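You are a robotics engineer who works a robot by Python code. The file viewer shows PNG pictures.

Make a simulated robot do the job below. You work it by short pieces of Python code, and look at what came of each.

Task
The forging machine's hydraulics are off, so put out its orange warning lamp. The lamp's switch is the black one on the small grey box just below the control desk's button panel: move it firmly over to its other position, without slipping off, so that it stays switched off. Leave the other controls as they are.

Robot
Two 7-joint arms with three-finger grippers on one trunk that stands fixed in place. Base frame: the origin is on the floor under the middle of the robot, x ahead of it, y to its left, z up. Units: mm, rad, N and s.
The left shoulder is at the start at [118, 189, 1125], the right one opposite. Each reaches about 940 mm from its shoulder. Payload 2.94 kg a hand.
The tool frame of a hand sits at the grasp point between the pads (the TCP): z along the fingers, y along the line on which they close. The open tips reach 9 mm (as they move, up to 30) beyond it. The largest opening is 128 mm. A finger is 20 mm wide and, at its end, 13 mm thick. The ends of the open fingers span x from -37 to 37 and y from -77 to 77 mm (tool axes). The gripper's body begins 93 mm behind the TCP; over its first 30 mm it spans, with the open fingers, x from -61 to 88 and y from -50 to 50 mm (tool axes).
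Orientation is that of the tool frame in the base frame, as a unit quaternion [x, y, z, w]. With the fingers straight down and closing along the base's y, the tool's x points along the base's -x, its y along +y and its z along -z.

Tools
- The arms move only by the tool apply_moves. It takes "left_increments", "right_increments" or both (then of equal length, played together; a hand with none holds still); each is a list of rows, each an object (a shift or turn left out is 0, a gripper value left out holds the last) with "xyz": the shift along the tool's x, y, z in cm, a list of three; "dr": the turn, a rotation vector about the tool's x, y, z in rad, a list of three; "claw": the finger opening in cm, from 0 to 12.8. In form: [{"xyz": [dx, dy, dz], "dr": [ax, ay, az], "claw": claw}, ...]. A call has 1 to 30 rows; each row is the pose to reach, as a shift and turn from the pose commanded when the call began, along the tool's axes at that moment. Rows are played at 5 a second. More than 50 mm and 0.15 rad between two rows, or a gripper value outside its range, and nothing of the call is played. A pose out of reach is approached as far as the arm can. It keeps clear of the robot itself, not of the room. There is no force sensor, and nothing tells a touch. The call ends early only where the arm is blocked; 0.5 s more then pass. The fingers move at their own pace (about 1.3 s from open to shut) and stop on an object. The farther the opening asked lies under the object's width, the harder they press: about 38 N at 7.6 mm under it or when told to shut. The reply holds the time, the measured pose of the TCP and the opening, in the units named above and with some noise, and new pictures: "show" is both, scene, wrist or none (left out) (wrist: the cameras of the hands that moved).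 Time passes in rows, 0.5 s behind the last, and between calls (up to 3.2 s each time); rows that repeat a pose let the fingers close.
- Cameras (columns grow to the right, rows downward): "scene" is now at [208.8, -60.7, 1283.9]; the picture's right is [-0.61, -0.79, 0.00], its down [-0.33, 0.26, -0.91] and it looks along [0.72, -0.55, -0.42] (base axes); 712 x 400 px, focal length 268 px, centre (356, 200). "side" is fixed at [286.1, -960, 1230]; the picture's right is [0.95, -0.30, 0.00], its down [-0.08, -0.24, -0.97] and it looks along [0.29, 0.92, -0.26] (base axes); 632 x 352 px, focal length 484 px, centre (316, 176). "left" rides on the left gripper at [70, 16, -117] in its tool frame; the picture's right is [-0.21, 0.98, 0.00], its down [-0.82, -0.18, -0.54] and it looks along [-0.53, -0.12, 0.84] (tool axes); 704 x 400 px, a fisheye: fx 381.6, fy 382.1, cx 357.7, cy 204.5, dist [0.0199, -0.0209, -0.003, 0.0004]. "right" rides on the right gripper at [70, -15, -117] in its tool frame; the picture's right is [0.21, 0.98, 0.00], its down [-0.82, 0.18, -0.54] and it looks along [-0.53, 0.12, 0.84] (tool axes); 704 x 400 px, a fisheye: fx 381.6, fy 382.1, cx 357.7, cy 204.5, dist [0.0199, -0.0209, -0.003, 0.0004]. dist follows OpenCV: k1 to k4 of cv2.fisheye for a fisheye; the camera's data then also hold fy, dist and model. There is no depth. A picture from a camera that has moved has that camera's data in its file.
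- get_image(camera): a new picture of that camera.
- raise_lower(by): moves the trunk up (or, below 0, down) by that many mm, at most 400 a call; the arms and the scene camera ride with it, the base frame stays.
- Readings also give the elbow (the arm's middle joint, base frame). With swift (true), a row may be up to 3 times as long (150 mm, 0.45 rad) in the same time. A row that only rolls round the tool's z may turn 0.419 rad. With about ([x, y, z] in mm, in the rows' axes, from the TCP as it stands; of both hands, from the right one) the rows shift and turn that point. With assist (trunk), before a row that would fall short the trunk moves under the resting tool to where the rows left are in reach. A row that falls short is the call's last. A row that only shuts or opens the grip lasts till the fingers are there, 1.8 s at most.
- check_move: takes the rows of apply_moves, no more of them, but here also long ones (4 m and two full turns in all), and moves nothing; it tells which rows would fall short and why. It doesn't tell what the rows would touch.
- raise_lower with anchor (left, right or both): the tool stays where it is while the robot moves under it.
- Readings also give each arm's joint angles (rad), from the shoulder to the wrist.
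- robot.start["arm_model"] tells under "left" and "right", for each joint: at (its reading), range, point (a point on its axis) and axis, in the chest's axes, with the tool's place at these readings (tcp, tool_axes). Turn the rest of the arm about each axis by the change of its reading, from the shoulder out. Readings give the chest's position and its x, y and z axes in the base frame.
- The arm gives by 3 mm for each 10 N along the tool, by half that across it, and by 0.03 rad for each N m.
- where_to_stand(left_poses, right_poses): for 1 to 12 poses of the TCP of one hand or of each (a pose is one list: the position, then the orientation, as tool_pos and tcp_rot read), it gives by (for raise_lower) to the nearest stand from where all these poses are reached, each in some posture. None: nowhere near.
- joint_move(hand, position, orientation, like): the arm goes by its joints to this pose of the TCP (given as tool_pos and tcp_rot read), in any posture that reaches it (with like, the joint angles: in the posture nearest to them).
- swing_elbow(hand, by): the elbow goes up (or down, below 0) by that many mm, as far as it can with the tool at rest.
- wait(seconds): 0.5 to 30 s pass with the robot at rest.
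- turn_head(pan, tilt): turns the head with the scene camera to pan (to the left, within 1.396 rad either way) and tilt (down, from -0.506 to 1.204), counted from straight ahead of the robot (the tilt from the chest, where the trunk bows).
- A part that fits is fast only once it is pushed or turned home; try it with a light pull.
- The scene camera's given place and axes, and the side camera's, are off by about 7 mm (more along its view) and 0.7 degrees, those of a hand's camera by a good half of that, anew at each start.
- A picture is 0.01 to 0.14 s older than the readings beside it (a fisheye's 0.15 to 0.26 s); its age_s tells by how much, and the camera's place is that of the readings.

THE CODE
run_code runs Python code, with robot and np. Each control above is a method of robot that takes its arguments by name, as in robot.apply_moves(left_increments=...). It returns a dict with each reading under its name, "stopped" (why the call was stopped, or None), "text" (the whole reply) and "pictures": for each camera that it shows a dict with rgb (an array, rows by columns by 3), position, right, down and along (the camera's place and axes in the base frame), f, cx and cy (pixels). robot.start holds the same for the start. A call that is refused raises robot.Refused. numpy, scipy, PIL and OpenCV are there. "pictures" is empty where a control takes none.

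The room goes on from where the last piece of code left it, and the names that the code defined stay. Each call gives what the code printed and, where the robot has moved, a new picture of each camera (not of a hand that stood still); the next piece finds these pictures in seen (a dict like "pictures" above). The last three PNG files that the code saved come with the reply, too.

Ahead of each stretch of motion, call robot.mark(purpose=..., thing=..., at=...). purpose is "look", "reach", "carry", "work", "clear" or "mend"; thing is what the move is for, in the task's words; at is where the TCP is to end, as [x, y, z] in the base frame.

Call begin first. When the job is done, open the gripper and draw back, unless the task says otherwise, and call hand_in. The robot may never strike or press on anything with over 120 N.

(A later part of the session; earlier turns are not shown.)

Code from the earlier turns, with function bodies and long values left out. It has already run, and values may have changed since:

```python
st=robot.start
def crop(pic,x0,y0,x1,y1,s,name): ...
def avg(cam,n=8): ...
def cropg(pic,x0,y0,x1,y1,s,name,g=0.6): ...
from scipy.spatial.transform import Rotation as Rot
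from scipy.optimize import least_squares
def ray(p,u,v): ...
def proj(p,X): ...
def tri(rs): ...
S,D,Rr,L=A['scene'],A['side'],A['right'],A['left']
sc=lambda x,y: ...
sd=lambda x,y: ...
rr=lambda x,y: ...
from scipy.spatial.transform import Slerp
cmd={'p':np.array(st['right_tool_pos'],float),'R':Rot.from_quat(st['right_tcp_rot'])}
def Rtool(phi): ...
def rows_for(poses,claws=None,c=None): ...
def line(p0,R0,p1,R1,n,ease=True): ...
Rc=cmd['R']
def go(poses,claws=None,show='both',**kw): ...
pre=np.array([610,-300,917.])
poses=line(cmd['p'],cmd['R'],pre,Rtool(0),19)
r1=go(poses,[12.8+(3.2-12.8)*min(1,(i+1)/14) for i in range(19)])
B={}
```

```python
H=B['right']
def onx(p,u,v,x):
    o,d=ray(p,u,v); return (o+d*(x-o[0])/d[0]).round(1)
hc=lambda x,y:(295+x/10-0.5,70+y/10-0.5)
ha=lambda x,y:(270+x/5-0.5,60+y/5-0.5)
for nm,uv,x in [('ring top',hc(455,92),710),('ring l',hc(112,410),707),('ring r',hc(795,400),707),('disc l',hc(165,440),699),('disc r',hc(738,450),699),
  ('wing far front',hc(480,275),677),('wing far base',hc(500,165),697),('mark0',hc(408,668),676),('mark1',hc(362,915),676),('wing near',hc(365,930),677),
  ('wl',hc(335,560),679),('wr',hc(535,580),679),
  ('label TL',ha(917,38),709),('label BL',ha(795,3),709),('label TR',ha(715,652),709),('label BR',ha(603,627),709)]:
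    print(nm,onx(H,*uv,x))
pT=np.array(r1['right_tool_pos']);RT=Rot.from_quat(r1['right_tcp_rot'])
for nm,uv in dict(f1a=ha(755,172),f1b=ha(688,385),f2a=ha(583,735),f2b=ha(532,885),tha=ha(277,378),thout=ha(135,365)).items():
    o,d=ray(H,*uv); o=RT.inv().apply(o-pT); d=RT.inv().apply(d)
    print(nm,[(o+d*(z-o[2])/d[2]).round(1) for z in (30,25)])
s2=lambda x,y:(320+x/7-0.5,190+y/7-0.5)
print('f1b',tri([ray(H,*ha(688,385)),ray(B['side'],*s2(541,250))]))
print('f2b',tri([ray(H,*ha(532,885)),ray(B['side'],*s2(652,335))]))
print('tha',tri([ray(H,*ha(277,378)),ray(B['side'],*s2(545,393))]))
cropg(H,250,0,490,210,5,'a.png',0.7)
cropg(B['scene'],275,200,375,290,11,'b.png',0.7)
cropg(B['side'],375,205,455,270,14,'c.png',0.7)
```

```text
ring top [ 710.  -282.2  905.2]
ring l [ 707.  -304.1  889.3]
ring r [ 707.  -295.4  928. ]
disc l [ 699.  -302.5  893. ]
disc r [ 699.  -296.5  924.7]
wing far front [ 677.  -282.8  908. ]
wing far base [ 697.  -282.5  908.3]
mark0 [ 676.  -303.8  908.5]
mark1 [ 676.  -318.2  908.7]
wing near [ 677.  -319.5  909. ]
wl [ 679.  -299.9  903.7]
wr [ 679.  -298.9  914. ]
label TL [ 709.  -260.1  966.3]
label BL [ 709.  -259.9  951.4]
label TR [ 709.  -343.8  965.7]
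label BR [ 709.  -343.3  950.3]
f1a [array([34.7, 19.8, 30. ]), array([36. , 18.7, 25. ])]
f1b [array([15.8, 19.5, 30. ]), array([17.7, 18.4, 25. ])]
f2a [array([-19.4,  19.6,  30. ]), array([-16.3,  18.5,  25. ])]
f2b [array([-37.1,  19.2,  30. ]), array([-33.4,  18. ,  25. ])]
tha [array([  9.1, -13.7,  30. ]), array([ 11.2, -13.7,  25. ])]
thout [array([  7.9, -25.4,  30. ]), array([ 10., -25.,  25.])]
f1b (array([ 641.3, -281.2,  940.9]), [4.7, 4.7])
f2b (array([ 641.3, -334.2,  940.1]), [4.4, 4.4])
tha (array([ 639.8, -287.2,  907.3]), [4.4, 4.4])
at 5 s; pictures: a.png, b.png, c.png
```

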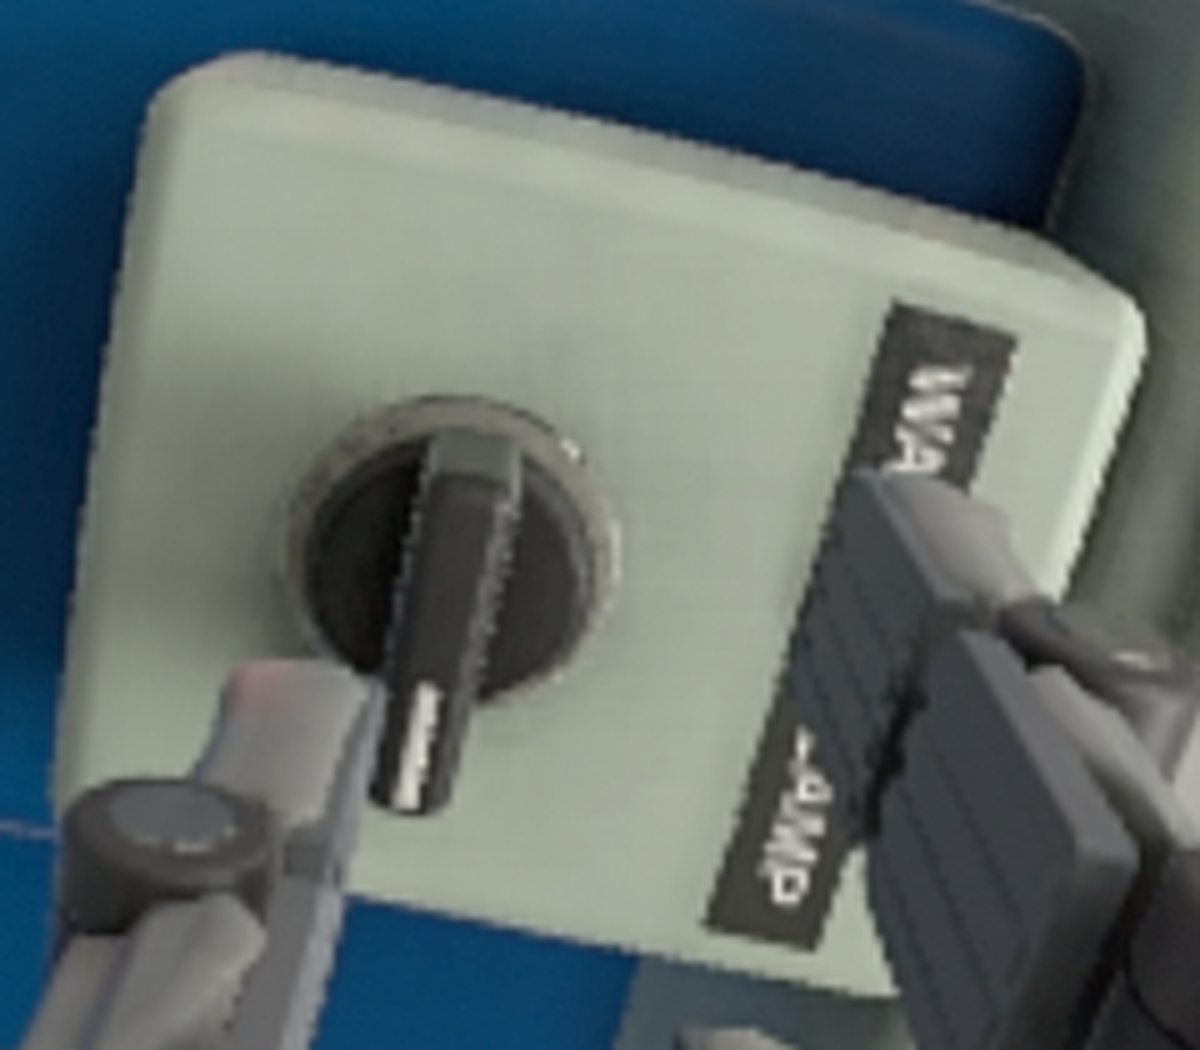

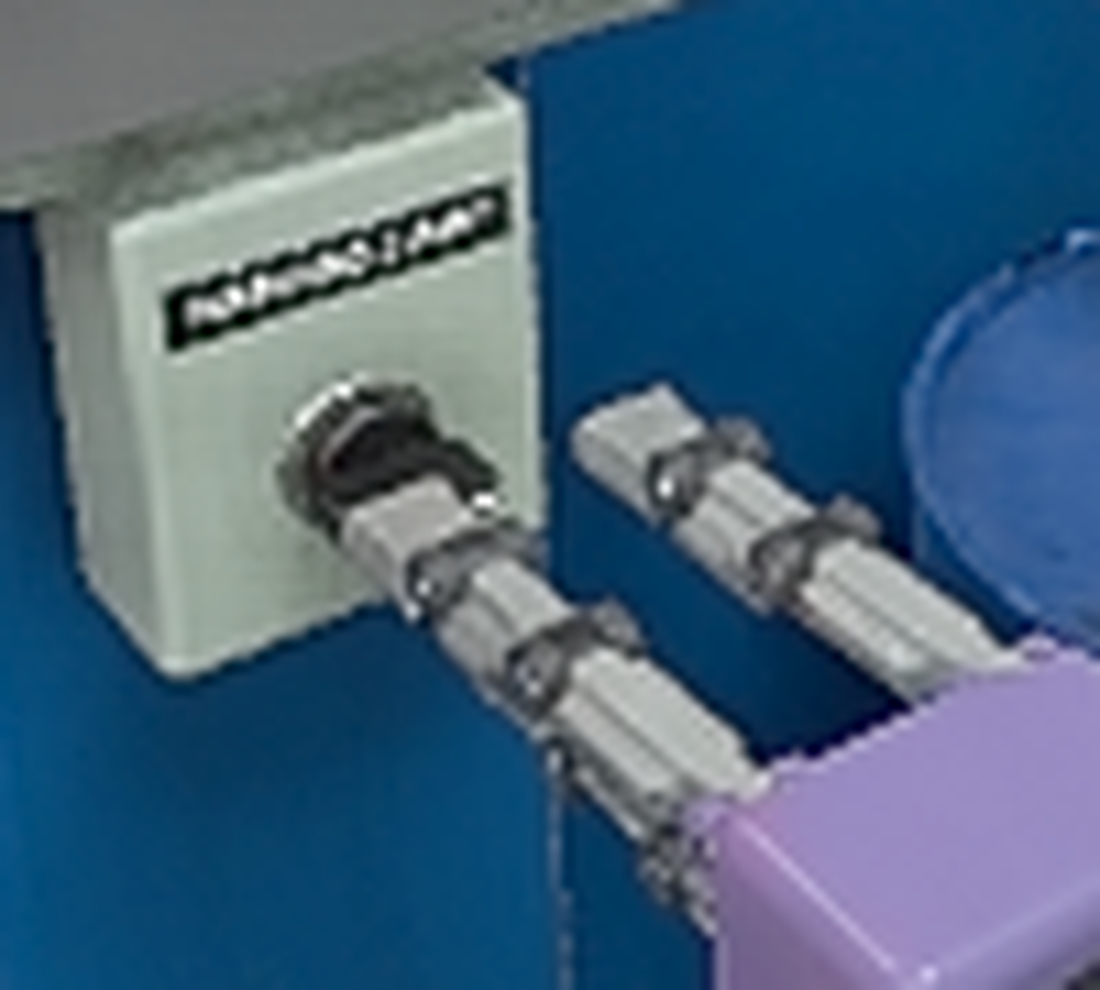

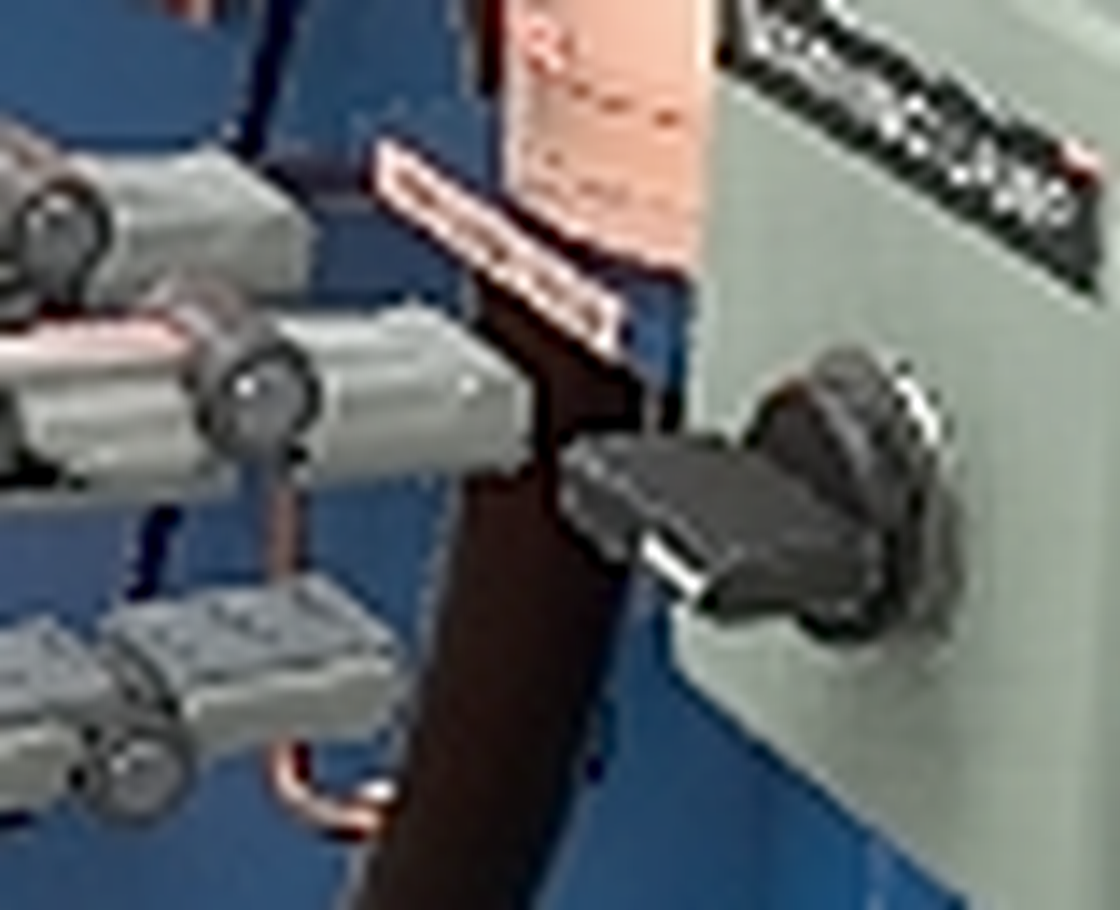

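```python
def px(x0,y0,s): return lambda x,y:np.array([x0+x/s-0.5,y0+y/s-0.5])
sA=px(270,195,12); dA=px(400,180,9); rA=px(420,290,9); sB=px(275,200,11); dB=px(375,205,14); hA=px(270,60,5); hC=px(295,70,10); s24=px(290,225,24); d22=px(408,222,22)
dO=px(220,20,6); sO=px(450,60,7)
p0=np.array(st['right_tool_pos']);R0=Rot.from_quat(st['right_tcp_rot'])
views={'S':(S,'S',None),'D':(D,'D',None),'R0':(Rr,'H',R0),'H':(H,'H',RT)}
obs=[('lTL','S',sA(236,375)),('lBL','S',sA(243,445)),('lTR','S',sA(612,253)),('lBR','S',sA(617,318)),
('lTL','D',dA(245,190)),('lBL','D',dA(238,265)),('lTR','D',dA(487,335)),('lBR','D',dA(483,415)),
('lTR','R0',rA(335,620)),('lBR','R0',rA(323,545)),
('lTL','H',hA(917,38)),('lBL','H',hA(795,3)),('lTR','H',hA(715,652)),('lBR','H',hA(603,627)),
('mark','S',s24(665,505)),('mark','D',d22(330,517)),('mark','R0',rA(545,210)),('mark','H',hC(385,792)),
('f1a','H',hA(755,172)),('f1b','H',hA(688,385)),('f2a','H',hA(583,735)),('f2b','H',hA(532,885)),('tha','H',hA(277,378)),
('f1b','D',dB(308,290)),('f2b','D',dB(532,460)),('tha','D',dB(318,577)),('thb','D',dB(400,645)),
('f1ao','D',dB(222,152)),('f2ao','D',dB(420,305)),('f1ao','S',sB(345,508)),('f1bo','S',sB(440,472)),('f2ao','S',sB(575,420)),('f2bo','S',sB(665,383)),
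('o1a','R0',np.array([545,143.])),('o1b','R0',np.array([527,190.])),('o2a','R0',np.array([493,251.])),('o2b','R0',np.array([476,282.])),('ota','R0',np.array([198,137.])),('otb','R0',np.array([196,178.])),
('o1a','D',dO(168,820)),('o1b','D',dO(293,815)),('o2a','D',dO(462,798)),
]
def campert(p,e,Rm):
    q=dict(p); t=e[:3]; w=e[3:]
    if Rm is not None: t=Rm.apply(t); w=Rm.apply(w)
    Rw=Rot.from_rotvec(w); q['position']=p['position']+t
    for k in('right','down','along'): q[k]=Rw.apply(p[k])
    return q
def pts(x):
    lx,ly,lz,lw,lh,yaw,mx,my,mz,tz=x[18:28]
    e=np.array([-np.sin(yaw),np.cos(yaw),0]);c=np.array([lx,ly,lz]);u=np.array([0,0,1.])
    Pp={'lTL':c+e*lw/2+u*lh/2,'lBL':c+e*lw/2-u*lh/2,'lTR':c-e*lw/2+u*lh/2,'lBR':c-e*lw/2-u*lh/2,'mark':np.array([mx,my,mz])}
    w=16.2
    for k,v in dict(f1a=(36.5,w),f1b=(17.5,w),f2a=(-17.5,w),f2b=(-36.5,w),tha=(9.5,-w),thb=(-9.5,-w),f1ao=(36,w+11),f1bo=(18,w+11),f2ao=(-18,w+11),f2bo=(-36,w+11)).items():
        Pp[k]=pT+RT.apply([v[0],v[1],tz-(1 if k.endswith('o') else 0)])
    w=64.3
    for k,v in dict(o1a=(36.5,w),o1b=(17.5,w),o2a=(-17.5,w),o2b=(-36.5,w),ota=(9.5,-w),otb=(-9.5,-w)).items():
        Pp[k]=p0+R0.apply([v[0],v[1],9])
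    return Pp
idx={'S':0,'D':6,'H':12}
def res(x,ret=False):
    Pp=pts(x);out=[]
    for n,v,uv in obs:
        p,g,Rm=views[v]; q=campert(p,x[idx[g]:idx[g]+6],Rm)
        sig=0.6 if n[0] in 'lm' else (2.5 if v in('R0','H') else 0.9)
        e=(proj(q,Pp[n])[0]-uv)
        if ret: print(n,v,e.round(1))
        out+=list(e/sig)
    for g,(a,b) in dict(S=(6,0.009),D=(6,0.009),H=(3,0.005)).items():
        out+=list(x[idx[g]:idx[g]+3]/a)+list(x[idx[g]+3:idx[g]+6]/b)
    out.append((x[27]-29.5)/1.5)
    return np.array(out)
x0=np.r_[np.zeros(18),709,-301,958,84,15,0,676,-310,908,29]
sol=least_squares(res,x0,loss='soft_l1',x_scale='jac')
res(sol.x,True)
cov=np.linalg.inv(sol.jac.T@sol.jac)
np.set_printoptions(suppress=True,precision=3)
print(sol.x); print(np.sqrt(np.diag(cov)))
eH=sol.x[12:18]; Hc=campert(H,eH,RT); X0=sol.x[18]; Xm=sol.x[24]
for nm,uv,x in [('ring top',hC(455,92),X0+1),('ring l',hC(112,410),X0-2),('ring r',hC(795,400),X0-2),('disc l',hC(165,440),X0-10),('disc r',hC(738,450),X0-10),
  ('wing far front',hC(480,275),Xm+1),('wing far base',hC(500,165),X0-11),('mark0',hC(408,668),Xm),('mark1',hC(362,915),Xm),('wing near',hC(365,930),Xm+1),
  ('wl',hC(335,560),Xm+2),('wr',hC(535,580),Xm+2)]:
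    print(nm,onx(Hc,*uv,x))
```

```text
lTL S [-0.1  0.1]
lBL S [ 0.  -0.1]
lTR S [ 0.2 -0.3]
lBR S [ 0.1 -0.4]
lTL D [-0.1  0.1]
lBL D [ 0.2 -0.1]
lTR D [ 0.  -0.1]
lBR D [-0.2 -0.1]
lTR R0 [0.4 0.4]
lBR R0 [-0.1 -0.3]
lTL H [ 0.2 -0. ]
lBL H [-0.1  0. ]
lTR H [-0.4 -0.3]
lBR H [0.  0.2]
mark S [ 0.2 -0.1]
mark D [ 0.  -0.3]
mark R0 [0.1 0.1]
mark H [-0.1 -0. ]
f1a H [-0.8 -0.1]
f1b H [-0.6  0.2]
f2a H [-1.6 -0.3]
f2b H [-1.7  1.9]
tha H [0.2 2.5]
f1b D [-0.4  0.5]
f2b D [-0.6  0.4]
tha D [ 0.3 -0.2]
thb D [-0.2 -0.6]
f1ao D [0.5 0.6]
f2ao D [1.5 0.8]
f1ao S [0.  0.6]
f1bo S [-1.2  0.9]
f2ao S [0.6 0. ]
f2bo S [-0.9  0.7]
o1a R0 [1.8 0.4]
o1b R0 [ 0.4 -5.3]
o2a R0 [ 0.4 -0.3]
o2b R0 [ 0.6 -1.1]
ota R0 [ 1.8 -2.1]
otb R0 [2.9 0.4]
o1a D [-0. -0.]
o1b D [-2.6 -0.4]
o2a D [1.9 0.2]
[  -8.591    3.8     -6.456    0.002    0.006   -0.002   -0.981   -1.639
   -1.628   -0.01     0.003   -0.002    2.002   -3.626    1.945   -0.001
   -0.006   -0.011  709.73  -300.154  955.547   83.394   14.961   -0.
  676.551 -309.452  905.969   30.816]
[7.158 4.73  6.37  0.008 0.009 0.007 2.413 4.957 2.529 0.006 0.004 0.005
 0.793 0.698 1.122 0.004 0.003 0.003 1.089 0.568 0.46  0.663 0.376 0.011
 1.246 0.641 0.519 1.024]
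ring top [ 710.7 -281.1  902.4]
ring l [ 707.7 -303.1  886.8]
ring r [ 707.7 -294.   925.3]
disc l [ 699.7 -301.4  890.5]
disc r [ 699.7 -295.1  921.9]
wing far front [ 677.6 -281.5  905.1]
wing far base [ 698.7 -281.5  905.5]
mark0 [ 676.6 -302.4  905.8]
mark1 [ 676.6 -316.7  906.2]
wing near [ 677.6 -318.   906.6]
wl [ 678.6 -298.1  901.1]
wr [ 678.6 -297.   911.2]
at 5 s; pictures: none, as the robot has not moved
```

```python
off=pT-cmd['p']; print(off)
axisYZ=np.array([-299.7,906.0])
G=np.array([664,axisYZ[0]-7,axisYZ[1]])
g=G-off
pA=cmd['p'].copy(); poses=[]
for s,l in [(0.12,0.3),(0.32,0.72),(0.55,1.0),(0.78,1.0),(0.94,1.0),(1,1)]:
    poses.append((np.array([pA[0]+(g[0]-pA[0])*s,pA[1]+(g[1]-pA[1])*l,pA[2]+(g[2]-pA[2])*l]),Rtool(0)))
robot.mark(purpose='reach',thing="the warning lamp's black switch",at=G.tolist())
r2=go(poses,[3.0,2.8,2.6,2.4,2.2,2.0])
C={c:avg(c,3)[0] for c in ['scene','side','right']}
cropg(C['right'],260,60,480,280,5,'a.png',0.6)
cropg(C['side'],385,205,465,270,14,'b.png',0.7)
cropg(C['scene'],275,200,355,280,12,'c.png',0.7)
```

```text
[ 0.6  1.4 -0.2]
t: 6.5
left_tool_pos: [488.8, -9.2, 1056.2]
left_tcp_rot: [0.0, 1.0, 0.0, 0.0]
left_grip_width: 128.0
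left_joint angles: [2.054, 0.822, -0.819, 1.92, 1.77, -2.007, 1.606]
left_elbow: [468.5, 293.5, 1150.7]
right_tool_pos: [664.0, -307.9, 906.6]
right_tcp_rot: [0.499, 0.499, 0.503, 0.499]
right_grip_width: 24.8
right_joint angles: [0.485, 0.59, 0.145, 2.101, -0.07, -0.501, 2.185]
right_elbow: [116.6, -388.1, 792.5]
right joints allow a turn about the tool's z of: [2.618, -6.283]
trunk travel left (down, up): [-325.0, 222.0]
chest position: [68.3, 0.4, 1121.2]
chest axes: [[0.8354, 0.0, -0.5496], [0.0, 1.0, 0.0], [0.5496, 0.0, 0.8354]]
head pan, tilt: [-0.656, 0.436]
at 7 s; pictures: scene, right, side, a.png, b.png, c.png
```

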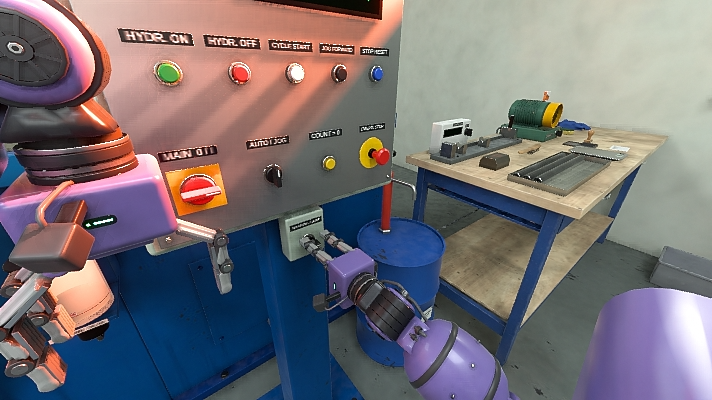

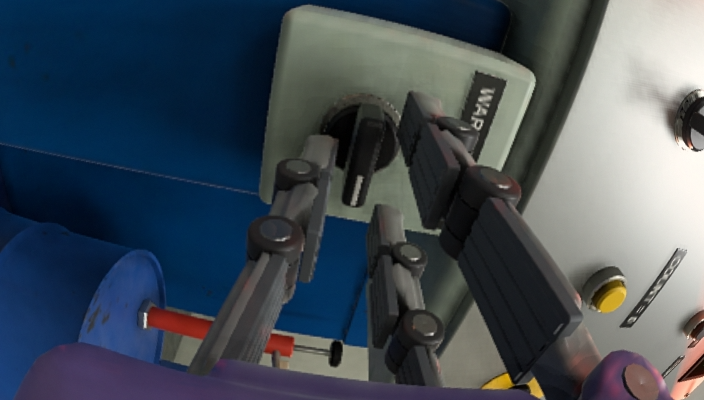

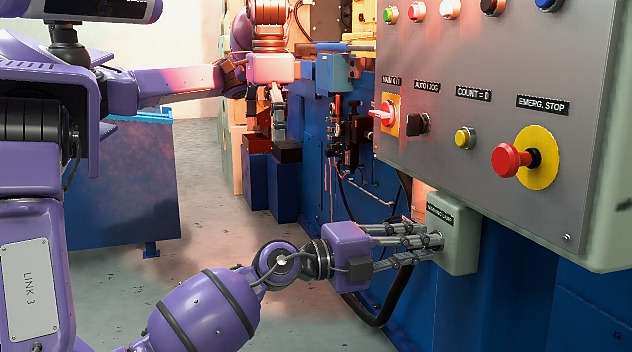

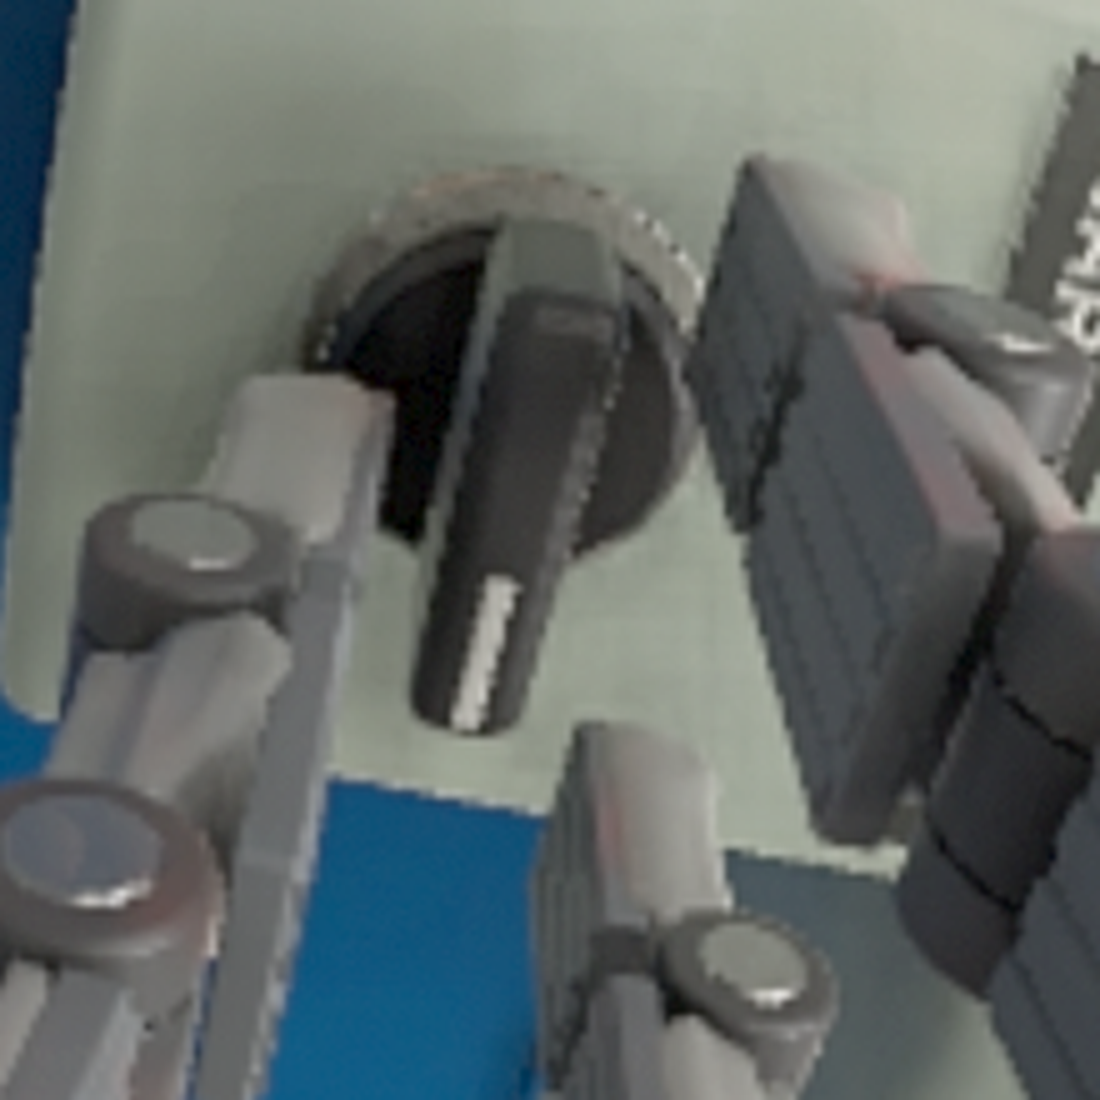

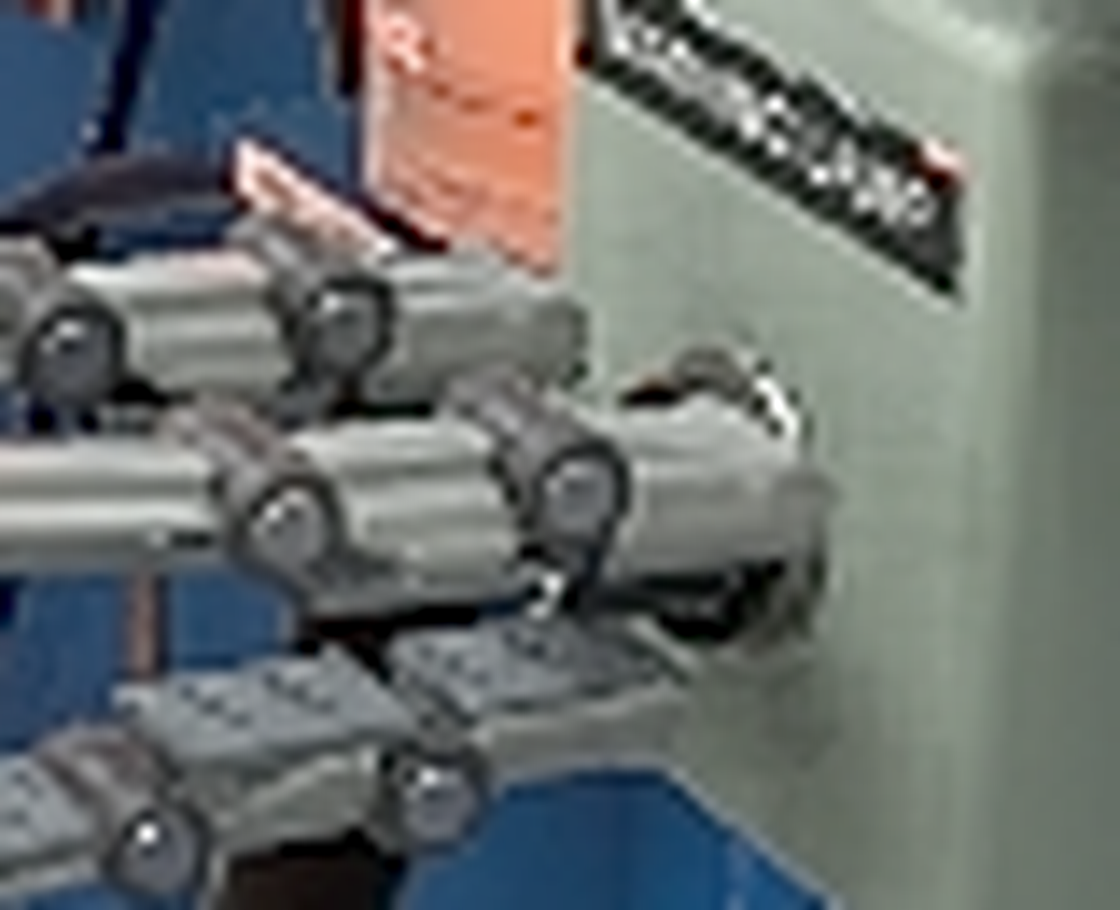

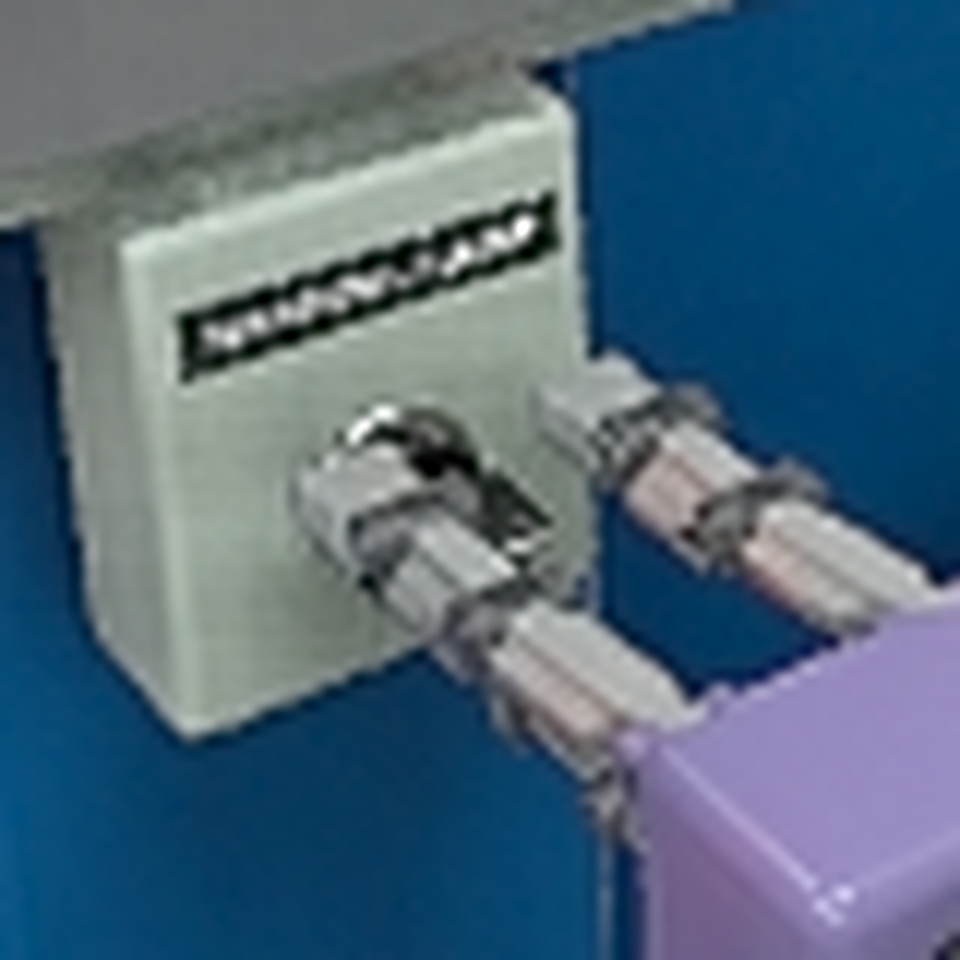

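```python
p2=np.array(r2['right_tool_pos']);R2=Rot.from_quat(r2['right_tcp_rot'])
H2=campert(C['right'],eH,R2); h2=px(260,60,5)
print(C['right']['position'])
for nm,a,b in [('mark0',hC(408,668),h2(503,577)),('mark1',hC(362,915),h2(465,730)),('wing far base',hC(500,165),h2(548,220)),('wing far front',hC(480,255),h2(558,297))]:
    print(nm,tri([ray(Hc,*a),ray(H2,*b)]))
print('lTL',tri([ray(Hc,*hA(917,38)),ray(H2,504.5,79)]), 'lBL',tri([ray(Hc,*hA(795,3)),ray(H2,*h2(1080,55))]))
for nm,uv,x in [('mark0',h2(503,577),676.5),('mark1',h2(465,730),676.5),('near',h2(463,738),677.5),('farfront',h2(558,297),678),('farbase',h2(548,220),698.7),('wl',h2(447,520),679),('wr',h2(580,530),679),('discr',h2(690,400),699.7),('ringtop',h2(500,168),710.7)]:
    X=onx(H2,*uv,x); print(nm,X,R2.inv().apply(X-p2).round(1))
for nm,uv in dict(f1a=h2(750,158),f1b=h2(688,375),f2a=h2(578,725),f2b=h2(532,880),tha=h2(395,397)).items():
    o,d=ray(H2,*uv); o=R2.inv().apply(o-p2); d=R2.inv().apply(d)
    print(nm,(o+d*(30.8-o[2])/d[2]).round(1))
```

```text
[ 547.8 -236.3  891.1]
mark0 (array([ 688.9, -307.6,  906.2]), [0.0, 0.0])
mark1 (array([ 689.1, -323.1,  906.6]), [0.2, 0.2])
wing far base (array([ 725.4, -288.4,  906.4]), [0.5, 0.5])
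wing far front (array([ 696.8, -285.8,  905.6]), [0.4, 0.4])
lTL (array([ 723.7, -259.5,  967. ]), [1.1, 1.1]) lBL (array([ 723.5, -259.6,  951.2]), [0.9, 0.9])
mark0 [ 676.5 -301.1  904.5] [ 6.7 -2.2 12.5]
mark1 [ 676.5 -315.2  904.7] [-7.4 -1.9 12.5]
near [ 677.5 -316.6  904.9] [-8.8 -1.7 13.5]
farfront [ 678.  -278.9  903.4] [28.9 -3.4 14.1]
farbase [ 698.7 -279.8  903.6] [27.9 -3.3 34.8]
wl [ 679.  -298.5  899.6] [ 9.3 -7.1 15. ]
wr [ 679.  -297.2  909.7] [10.7  3.  15.1]
discr [ 699.7 -293.   919.4] [14.8 12.6 35.8]
ringtop [ 710.7 -279.7  899.8] [28.  -7.1 46.8]
f1a [38.  10.5 30.8]
f1b [18.9 10.7 30.8]
f2a [-16.3  10.4  30.8]
f2b [-34.5  10.6  30.8]
tha [ 11.5 -12.2  30.8]
at 7 s; pictures: none, as the robot has not moved
```

```python
def cam_in_tool(r):
    p=np.array(r['right_tool_pos']);R=Rot.from_quat(r['right_tcp_rot']);c=r['pictures']['right']
    return R.inv().apply(c['position']-p),np.array([R.inv().apply(c[k]) for k in('right','down','along')])
for r in (st,r1,r2):
    print(*cam_in_tool(r)); print(r['pictures']['right']['position'])
for i in range(4):
    r=robot.get_image(camera='right'); c=r['pictures']['right']; print(c['position'],c['along'],c['right'])
print(r.keys(), r['text'])
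print(seen['right']['position'])
```

```text
[  70.236  -14.7   -117.96 ] [[ 0.215  0.977  0.002]
 [-0.821  0.181 -0.542]
 [-0.529  0.115  0.841]]
[ 330.6 -559.6 1243.1]
[  70.534  -13.024 -115.528] [[ 0.214  0.977  0.002]
 [-0.821  0.181 -0.542]
 [-0.53   0.114  0.841]]
[ 494.9 -228.4  903.5]
[  72.003  -15.323 -115.974] [[ 0.216  0.976 -0.002]
 [-0.821  0.18  -0.542]
 [-0.529  0.119  0.84 ]]
[ 547.8 -236.3  891.1]
[ 547.8 -236.3  891.1] [ 0.842 -0.526  0.12 ] [-0.007  0.212  0.977]
[ 547.8 -236.3  891.1] [ 0.842 -0.526  0.12 ] [-0.007  0.212  0.977]
[ 547.8 -236.3  891.1] [ 0.842 -0.526  0.12 ] [-0.007  0.212  0.977]
[ 547.8 -236.3  891.1] [ 0.842 -0.526  0.12 ] [-0.007  0.212  0.977]
dict_keys(['stopped', 'text', 'taken', 'pictures']) taken
[ 547.8 -236.3  891.1]
at 7 s; pictures: none, as the robot has not moved
```

```python
axs=np.mean([cam_in_tool(r)[1] for r in (st,r1,r2)],0); U,_,Vt=np.linalg.svd(axs); axs=U@Vt
cpos=np.array([70.,-15,-117])
def handcam(p,R,e,rgb=None):
    q=dict(H); Rw=Rot.from_rotvec(e[3:])
    q['position']=p+R.apply(cpos+e[:3])
    for k,a in zip(('right','down','along'),axs): q[k]=R.apply(Rw.apply(a))
    if rgb is not None: q['rgb']=rgb
    return q
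def est(r,pc,Rc):
    p=np.array(r['right_tool_pos']);R=Rot.from_quat(r['right_tcp_rot'])
    pcam=r['pictures']['right']['position']-Rc.apply(cpos)
    print(p,pcam,pc)
    return (p+pcam+pc)/3,Rc
base={'R0':est(st,p0,Rot.from_quat([0,1,0,0])),'H':est(r1,pre,Rtool(0)),'H2':est(r2,g,Rtool(0))}
obs2=obs+[('lTL','H2',np.array([504.5,79])),('lBL','H2',h2(1080,55)),('mark','H2',h2(484,653)),
 ('m0','H',hC(408,668)),('m1','H',hC(362,915)),('m0','H2',h2(503,577)),('m1','H2',h2(465,730)),
 ('g1a','H2',h2(750,158)),('g1b','H2',h2(688,375)),('g2a','H2',h2(578,725)),('g2b','H2',h2(532,880)),('gta','H2',h2(395,397)),
 ('g1b','D',px(385,205,14)(580,385)),('g2b','D',px(385,205,14)(820,560)),('gtb','D',px(385,205,14)(688,672))]
obs2=[o for o in obs2 if not(o[0] in('o1b','o2a') and o[1]=='D') and not (o[0]=='o1b')]
def poses_(x):
    return {k:(base[k][0]+x[30+6*i:33+6*i],Rot.from_rotvec(x[33+6*i:36+6*i])*base[k][1]) for i,k in enumerate(['R0','H','H2'])}
def pts2(x):
    Pp=pts(x); ps=poses_(x); tz=x[27]
    for k in list(Pp):
        if k[0] in 'ft': Pp[k]=ps['H'][0]+ps['H'][1].apply(RT.inv().apply(Pp[k]-pT))
        if k[0]=='o': Pp[k]=ps['R0'][0]+ps['R0'][1].apply(R0.inv().apply(Pp[k]-p0))
    w=x[28]
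    for k,v in dict(g1a=(36.5,w),g1b=(17.5,w),g2a=(-17.5,w),g2b=(-36.5,w),gta=(9.5,-w),gtb=(-9.5,-w)).items():
        Pp[k]=ps['H2'][0]+ps['H2'][1].apply([v[0],v[1],tz])
    Pp['m0']=Pp['mark']+[0,x[29],0];Pp['m1']=Pp['mark']-[0,x[29],0]
    return Pp
def res2(x,ret=False):
    Pp=pts2(x);ps=poses_(x);out=[]
    cams={'S':campert(S,x[0:6],None),'D':campert(D,x[6:12],None)}
    for k in ps: cams[k]=handcam(*ps[k],x[12:18])
    for n,v,uv in obs2:
        sig=0.6 if n[0] in 'lm' else (2.0 if v in ps else 0.9)
        e=(proj(cams[v],Pp[n])[0]-uv)
        if ret and np.abs(e).max()>1: print(n,v,e.round(1))
        out+=list(e/sig)
    for gg,(a,b) in dict(S=(6,0.009),D=(6,0.009),H=(3,0.005)).items():
        out+=list(x[idx[gg]:idx[gg]+3]/a)+list(x[idx[gg]+3:idx[gg]+6]/b)
    for i in range(3): out+=list(x[30+6*i:33+6*i]/0.7)+list(x[33+6*i:36+6*i]/0.003)
    out.append((x[27]-29.5)/1.5)
    return np.array(out)
s2_=least_squares(res2,np.r_[sol.x,12,7,np.zeros(18)],loss='soft_l1',x_scale='jac')
x=s2_.x; res2(x,True); print(x[12:18],x[18:30],x[30:],sep='\n')
ps=poses_(x); eH=x[12:18]; H2=handcam(*ps['H2'],eH); pp,RR=ps['H2']; print(pp)
Xm=x[24];X0=x[18]
for nm,uv,xx in [('mark0',h2(503,577),Xm),('mark1',h2(465,730),Xm),('near',h2(463,738),Xm+1),('farfront',h2(558,297),Xm+1.5),('farbase',h2(548,220),X0-11),('wl',h2(447,520),Xm+2),('wr',h2(580,530),Xm+2),('discr',h2(690,400),X0-10),('ringtop',h2(500,168),X0+1)]:
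    X=onx(H2,*uv,xx); print(nm,X,RR.inv().apply(X-pp).round(1))
```

```text
[ 400.6 -544.9 1125. ] [ 400.6 -544.6 1126.1] [ 400.6 -544.9 1125. ]
[ 610.6 -298.6  916.8] [ 611.9 -298.4  918.5] [ 610. -300.  917.]
[ 664.  -307.9  906.6] [ 664.8 -306.3  906.1] [ 663.4 -308.1  906.2]
f2b H [-0.2  1.4]
tha H [1.8 2.3]
f2ao D [1.4 0.6]
f1bo S [-1.2  0.7]
otb R0 [0.6 1.7]
g2a H2 [ 1.  -0.7]
gtb D [-0.  -1.3]
[ 1.851 -1.917  0.844  0.001  0.    -0.006]
[ 709.702 -300.494  955.047   83.695   14.847   -0.007  675.845 -310.099
  905.562   29.614   11.594    7.128]
[ 0.05   0.145  0.032  0.001 -0.001  0.001  0.398  0.031 -0.163 -0.002
  0.003  0.001 -0.34  -0.222  0.215  0.004 -0.002 -0.   ]
[ 663.727 -307.655  906.515]
mark0 [ 675.8 -303.1  905.6] [ 4.6 -1.  12.1]
mark1 [ 675.8 -317.3  905.6] [-9.6 -0.9 12.1]
near [ 676.8 -318.7  905.8] [-11.   -0.7  13.1]
farfront [ 677.3 -280.7  904.6] [26.9 -2.  13.6]
farbase [ 698.7 -281.7  904.7] [26. -2. 35.]
wl [ 677.8 -300.3  900.6] [ 7.3 -6.  14.1]
wr [ 677.8 -298.9  910.7] [ 8.8  4.1 14.1]
discr [ 699.7 -295.1  920.5] [12.6 13.9 36. ]
ringtop [ 710.7 -281.6  900.7] [26. -6. 47.]
at 7 s; pictures: none, as the robot has not moved
```

```python
g2=cmd['p']+np.array([0.5,0,-1.0])
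axis=g2+np.array([0,7.5,0])
def at(phi):
    return (axis+Rot.from_rotvec([phi,0,0]).apply(g2-axis),Rtool(phi))
robot.mark(purpose='reach',thing="the warning lamp's black switch",at=g2.tolist())
r3=go([at(0),at(0)],[None,0.8],show='wrist')
cropg(r3['pictures']['right'],260,60,480,280,4,'a.png',0.6)
w=r3['right_grip_width']
if 6<w<13:
    robot.mark(purpose='work',thing="the warning lamp's black switch",at=at(-np.pi/2)[0].tolist())
    r4=go([at(-np.radians(a)) for a in (4,11,18,25,30)])
    cropg(avg('right',2)[0],260,60,480,280,4,'b.png',0.6)
```

```text
t: 7.4
left_tool_pos: [488.8, -9.2, 1056.2]
left_tcp_rot: [0.0, 1.0, 0.0, 0.0]
left_grip_width: 128.0
left_joint angles: [2.054, 0.822, -0.819, 1.92, 1.77, -2.007, 1.606]
left_elbow: [468.5, 293.5, 1150.7]
right_tool_pos: [665.1, -308.0, 904.7]
right_tcp_rot: [0.499, 0.499, 0.503, 0.499]
right_grip_width: 10.2
right_joint angles: [0.487, 0.586, 0.143, 2.1, -0.072, -0.499, 2.185]
right_elbow: [117.1, -387.3, 796.3]
right joints allow a turn about the tool's z of: [2.618, -6.283]
trunk travel left (down, up): [-325.0, 222.0]
chest position: [68.4, 0.4, 1121.2]
chest axes: [[0.8354, 0.0, -0.5497], [0.0, 1.0, 0.0], [0.5497, 0.0, 0.8354]]
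head pan, tilt: [-0.656, 0.436]
t: 8.7
left_tool_pos: [489.0, -9.2, 1056.2]
left_tcp_rot: [0.0, 1.0, 0.0, 0.0]
left_grip_width: 128.0
left_joint angles: [2.054, 0.822, -0.819, 1.92, 1.77, -2.009, 1.606]
left_elbow: [468.5, 293.5, 1150.7]
right_tool_pos: [665.2, -305.7, 908.2]
right_tcp_rot: [0.354, 0.612, 0.354, 0.612]
right_grip_width: 9.4
right_joint angles: [0.476, 0.749, 0.047, 2.108, -0.267, -0.548, 1.984]
right_elbow: [126.8, -432.1, 824.1]
right joints allow a turn about the tool's z of: [3.142, -6.283]
trunk travel left (down, up): [-325.0, 222.0]
chest position: [69.3, 0.8, 1119.7]
chest axes: [[0.8352, 0.0, -0.5499], [0.0, 1.0, 0.0], [0.5499, 0.0, 0.8352]]
head pan, tilt: [-0.654, 0.436]
at 9 s; pictures: scene, right, side, a.png, b.png
```

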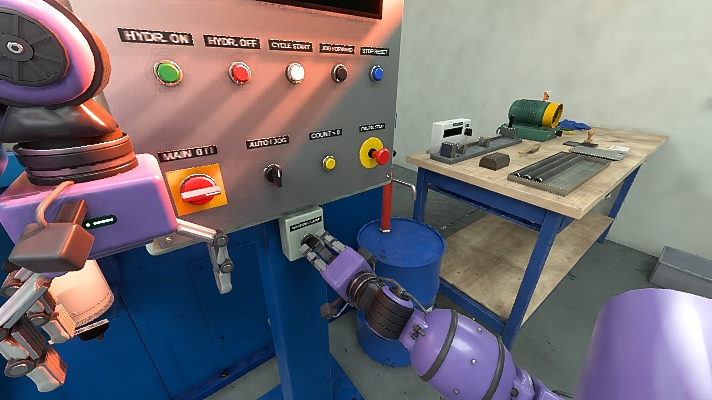

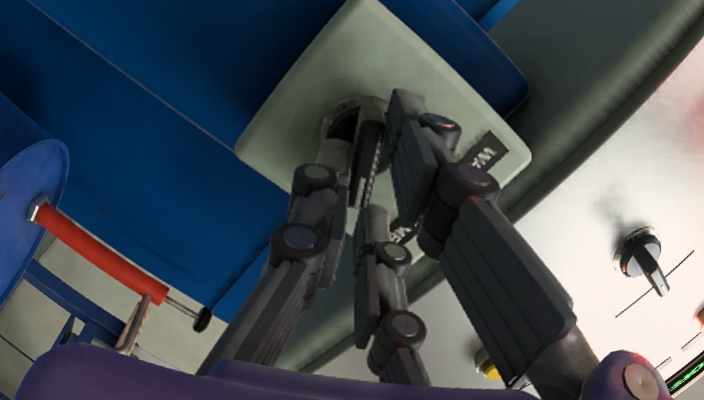

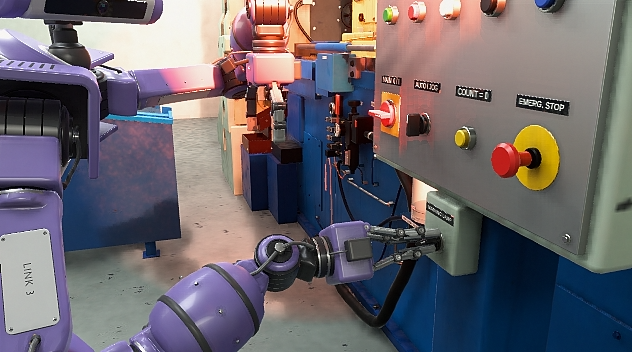

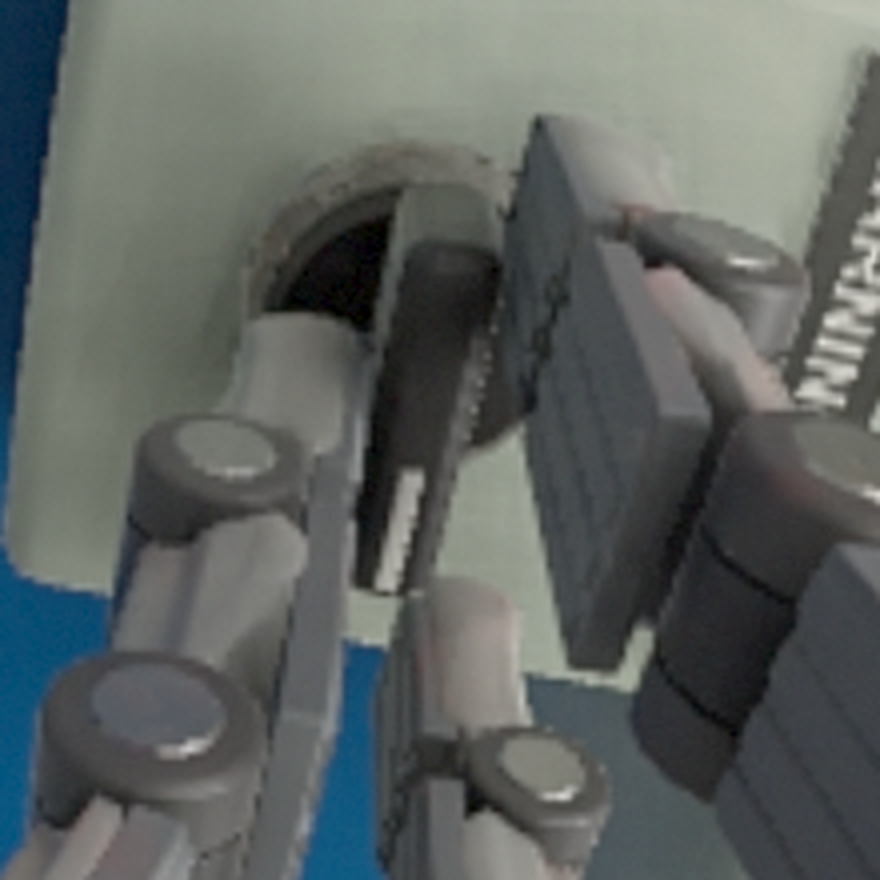

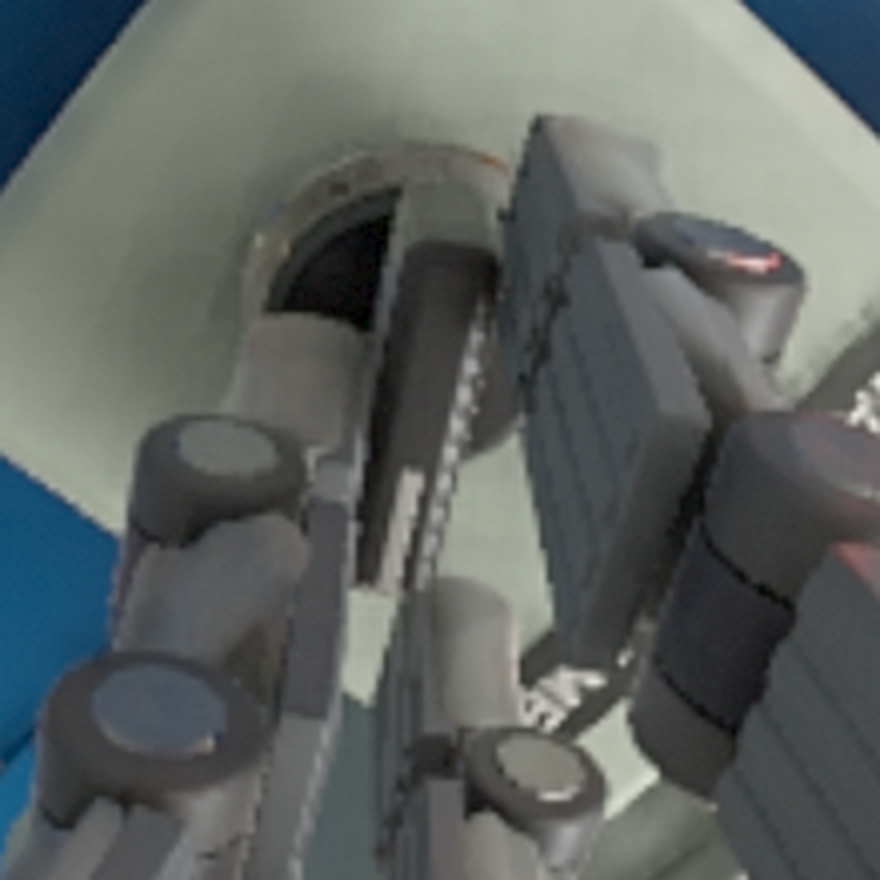

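```python
robot.mark(purpose='work',thing="the warning lamp's black switch",at=at(-np.pi/2)[0].tolist())
r5=go([at(-np.radians(a)) for a in (35,43,51,59,67,74,81,86,90)])
E={c:avg(c,2)[0] for c in ['scene','side','right']}
cropg(E['right'],260,60,480,280,4,'b.png',0.6)
print(np.degrees((Rtool(0).inv()*Rot.from_quat(r5['right_tcp_rot'])).as_rotvec()))
```

```text
t: 11.4
left_tool_pos: [488.8, -9.2, 1056.2]
left_tcp_rot: [0.0, 1.0, 0.0, 0.0]
left_grip_width: 128.0
left_joint angles: [2.054, 0.822, -0.819, 1.92, 1.77, -2.007, 1.604]
left_elbow: [468.5, 293.5, 1150.7]
right_tool_pos: [664.3, -299.4, 912.1]
right_tcp_rot: [0.001, 0.706, 0.001, 0.708]
right_grip_width: 9.9
right_joint angles: [0.517, 1.072, -0.194, 2.122, -0.545, -0.714, 1.482]
right_elbow: [154.0, -501.0, 907.5]
right joints allow a turn about the tool's z of: [4.189, -5.236]
trunk travel left (down, up): [-325.0, 222.0]
chest position: [69.0, 0.8, 1120.1]
chest axes: [[0.8355, 0.0, -0.5494], [0.0, 1.0, 0.0], [0.5494, 0.0, 0.8355]]
head pan, tilt: [-0.656, 0.436]
[ -0.127  -0.127 -89.838]
at 11 s; pictures: scene, right, side, b.png
```

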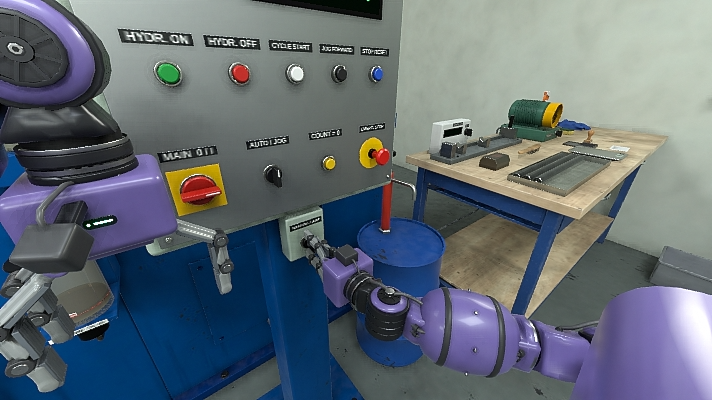

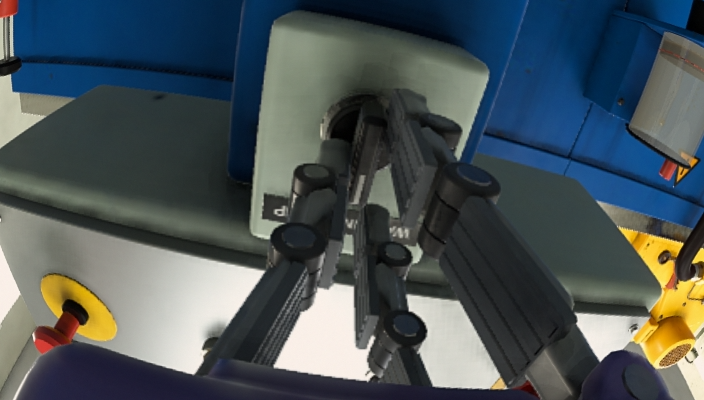

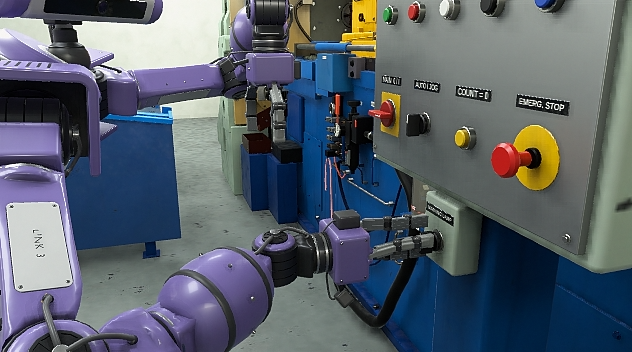

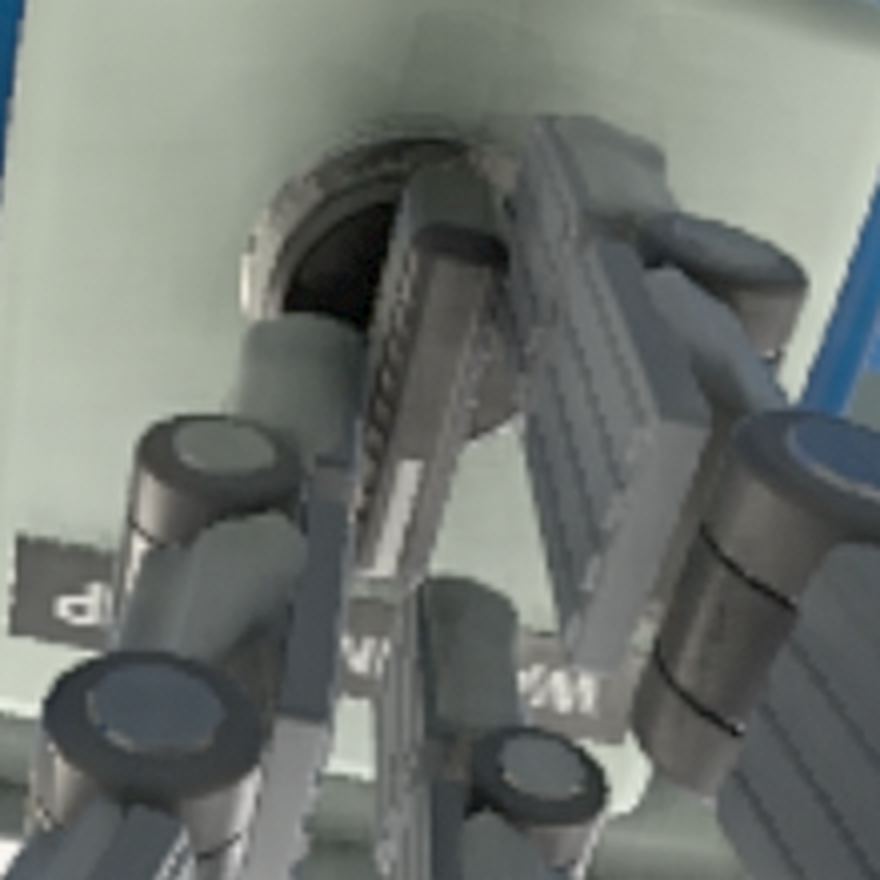

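```python
pE,RE=at(-np.pi/2)
back=pE+np.array([-130,0,0])
robot.mark(purpose='clear',thing="the warning lamp's black switch",at=back.tolist())
poses=[(pE,RE)]+line(pE,RE,back,RE,7)
r6=go(poses,[3.0,4.4,5.8,7.2,8.6,10.0,11.4,12.8])
F={c:avg(c,3)[0] for c in ['scene','side','right']}
cropg(F['right'],260,10,440,190,5,'a.png',0.6)
cropg(F['side'],400,180,500,290,8,'b.png',0.7)
cropg(F['scene'],130,0,420,280,4,'c.png',0.8)
```

```text
t: 13.7
left_tool_pos: [488.8, -9.2, 1056.2]
left_tcp_rot: [0.0, 1.0, 0.0, 0.0]
left_grip_width: 128.0
left_joint angles: [2.053, 0.822, -0.819, 1.92, 1.77, -2.007, 1.604]
left_elbow: [468.5, 293.5, 1150.7]
right_tool_pos: [534.4, -300.4, 912.3]
right_tcp_rot: [-0.001, 0.707, 0.001, 0.707]
right_grip_width: 127.7
right_joint angles: [0.089, 1.051, -0.031, 2.424, -0.726, -0.747, 1.557]
right_elbow: [35.1, -516.1, 926.9]
right joints allow a turn about the tool's z of: [3.84, -5.061]
trunk travel left (down, up): [-325.0, 222.0]
chest position: [69.7, 0.3, 1120.4]
chest axes: [[0.8357, 0.0, -0.5492], [0.0, 1.0, 0.0], [0.5492, 0.0, 0.8357]]
head pan, tilt: [-0.656, 0.436]
at 14 s; pictures: scene, right, side, a.png, b.png, c.png
```

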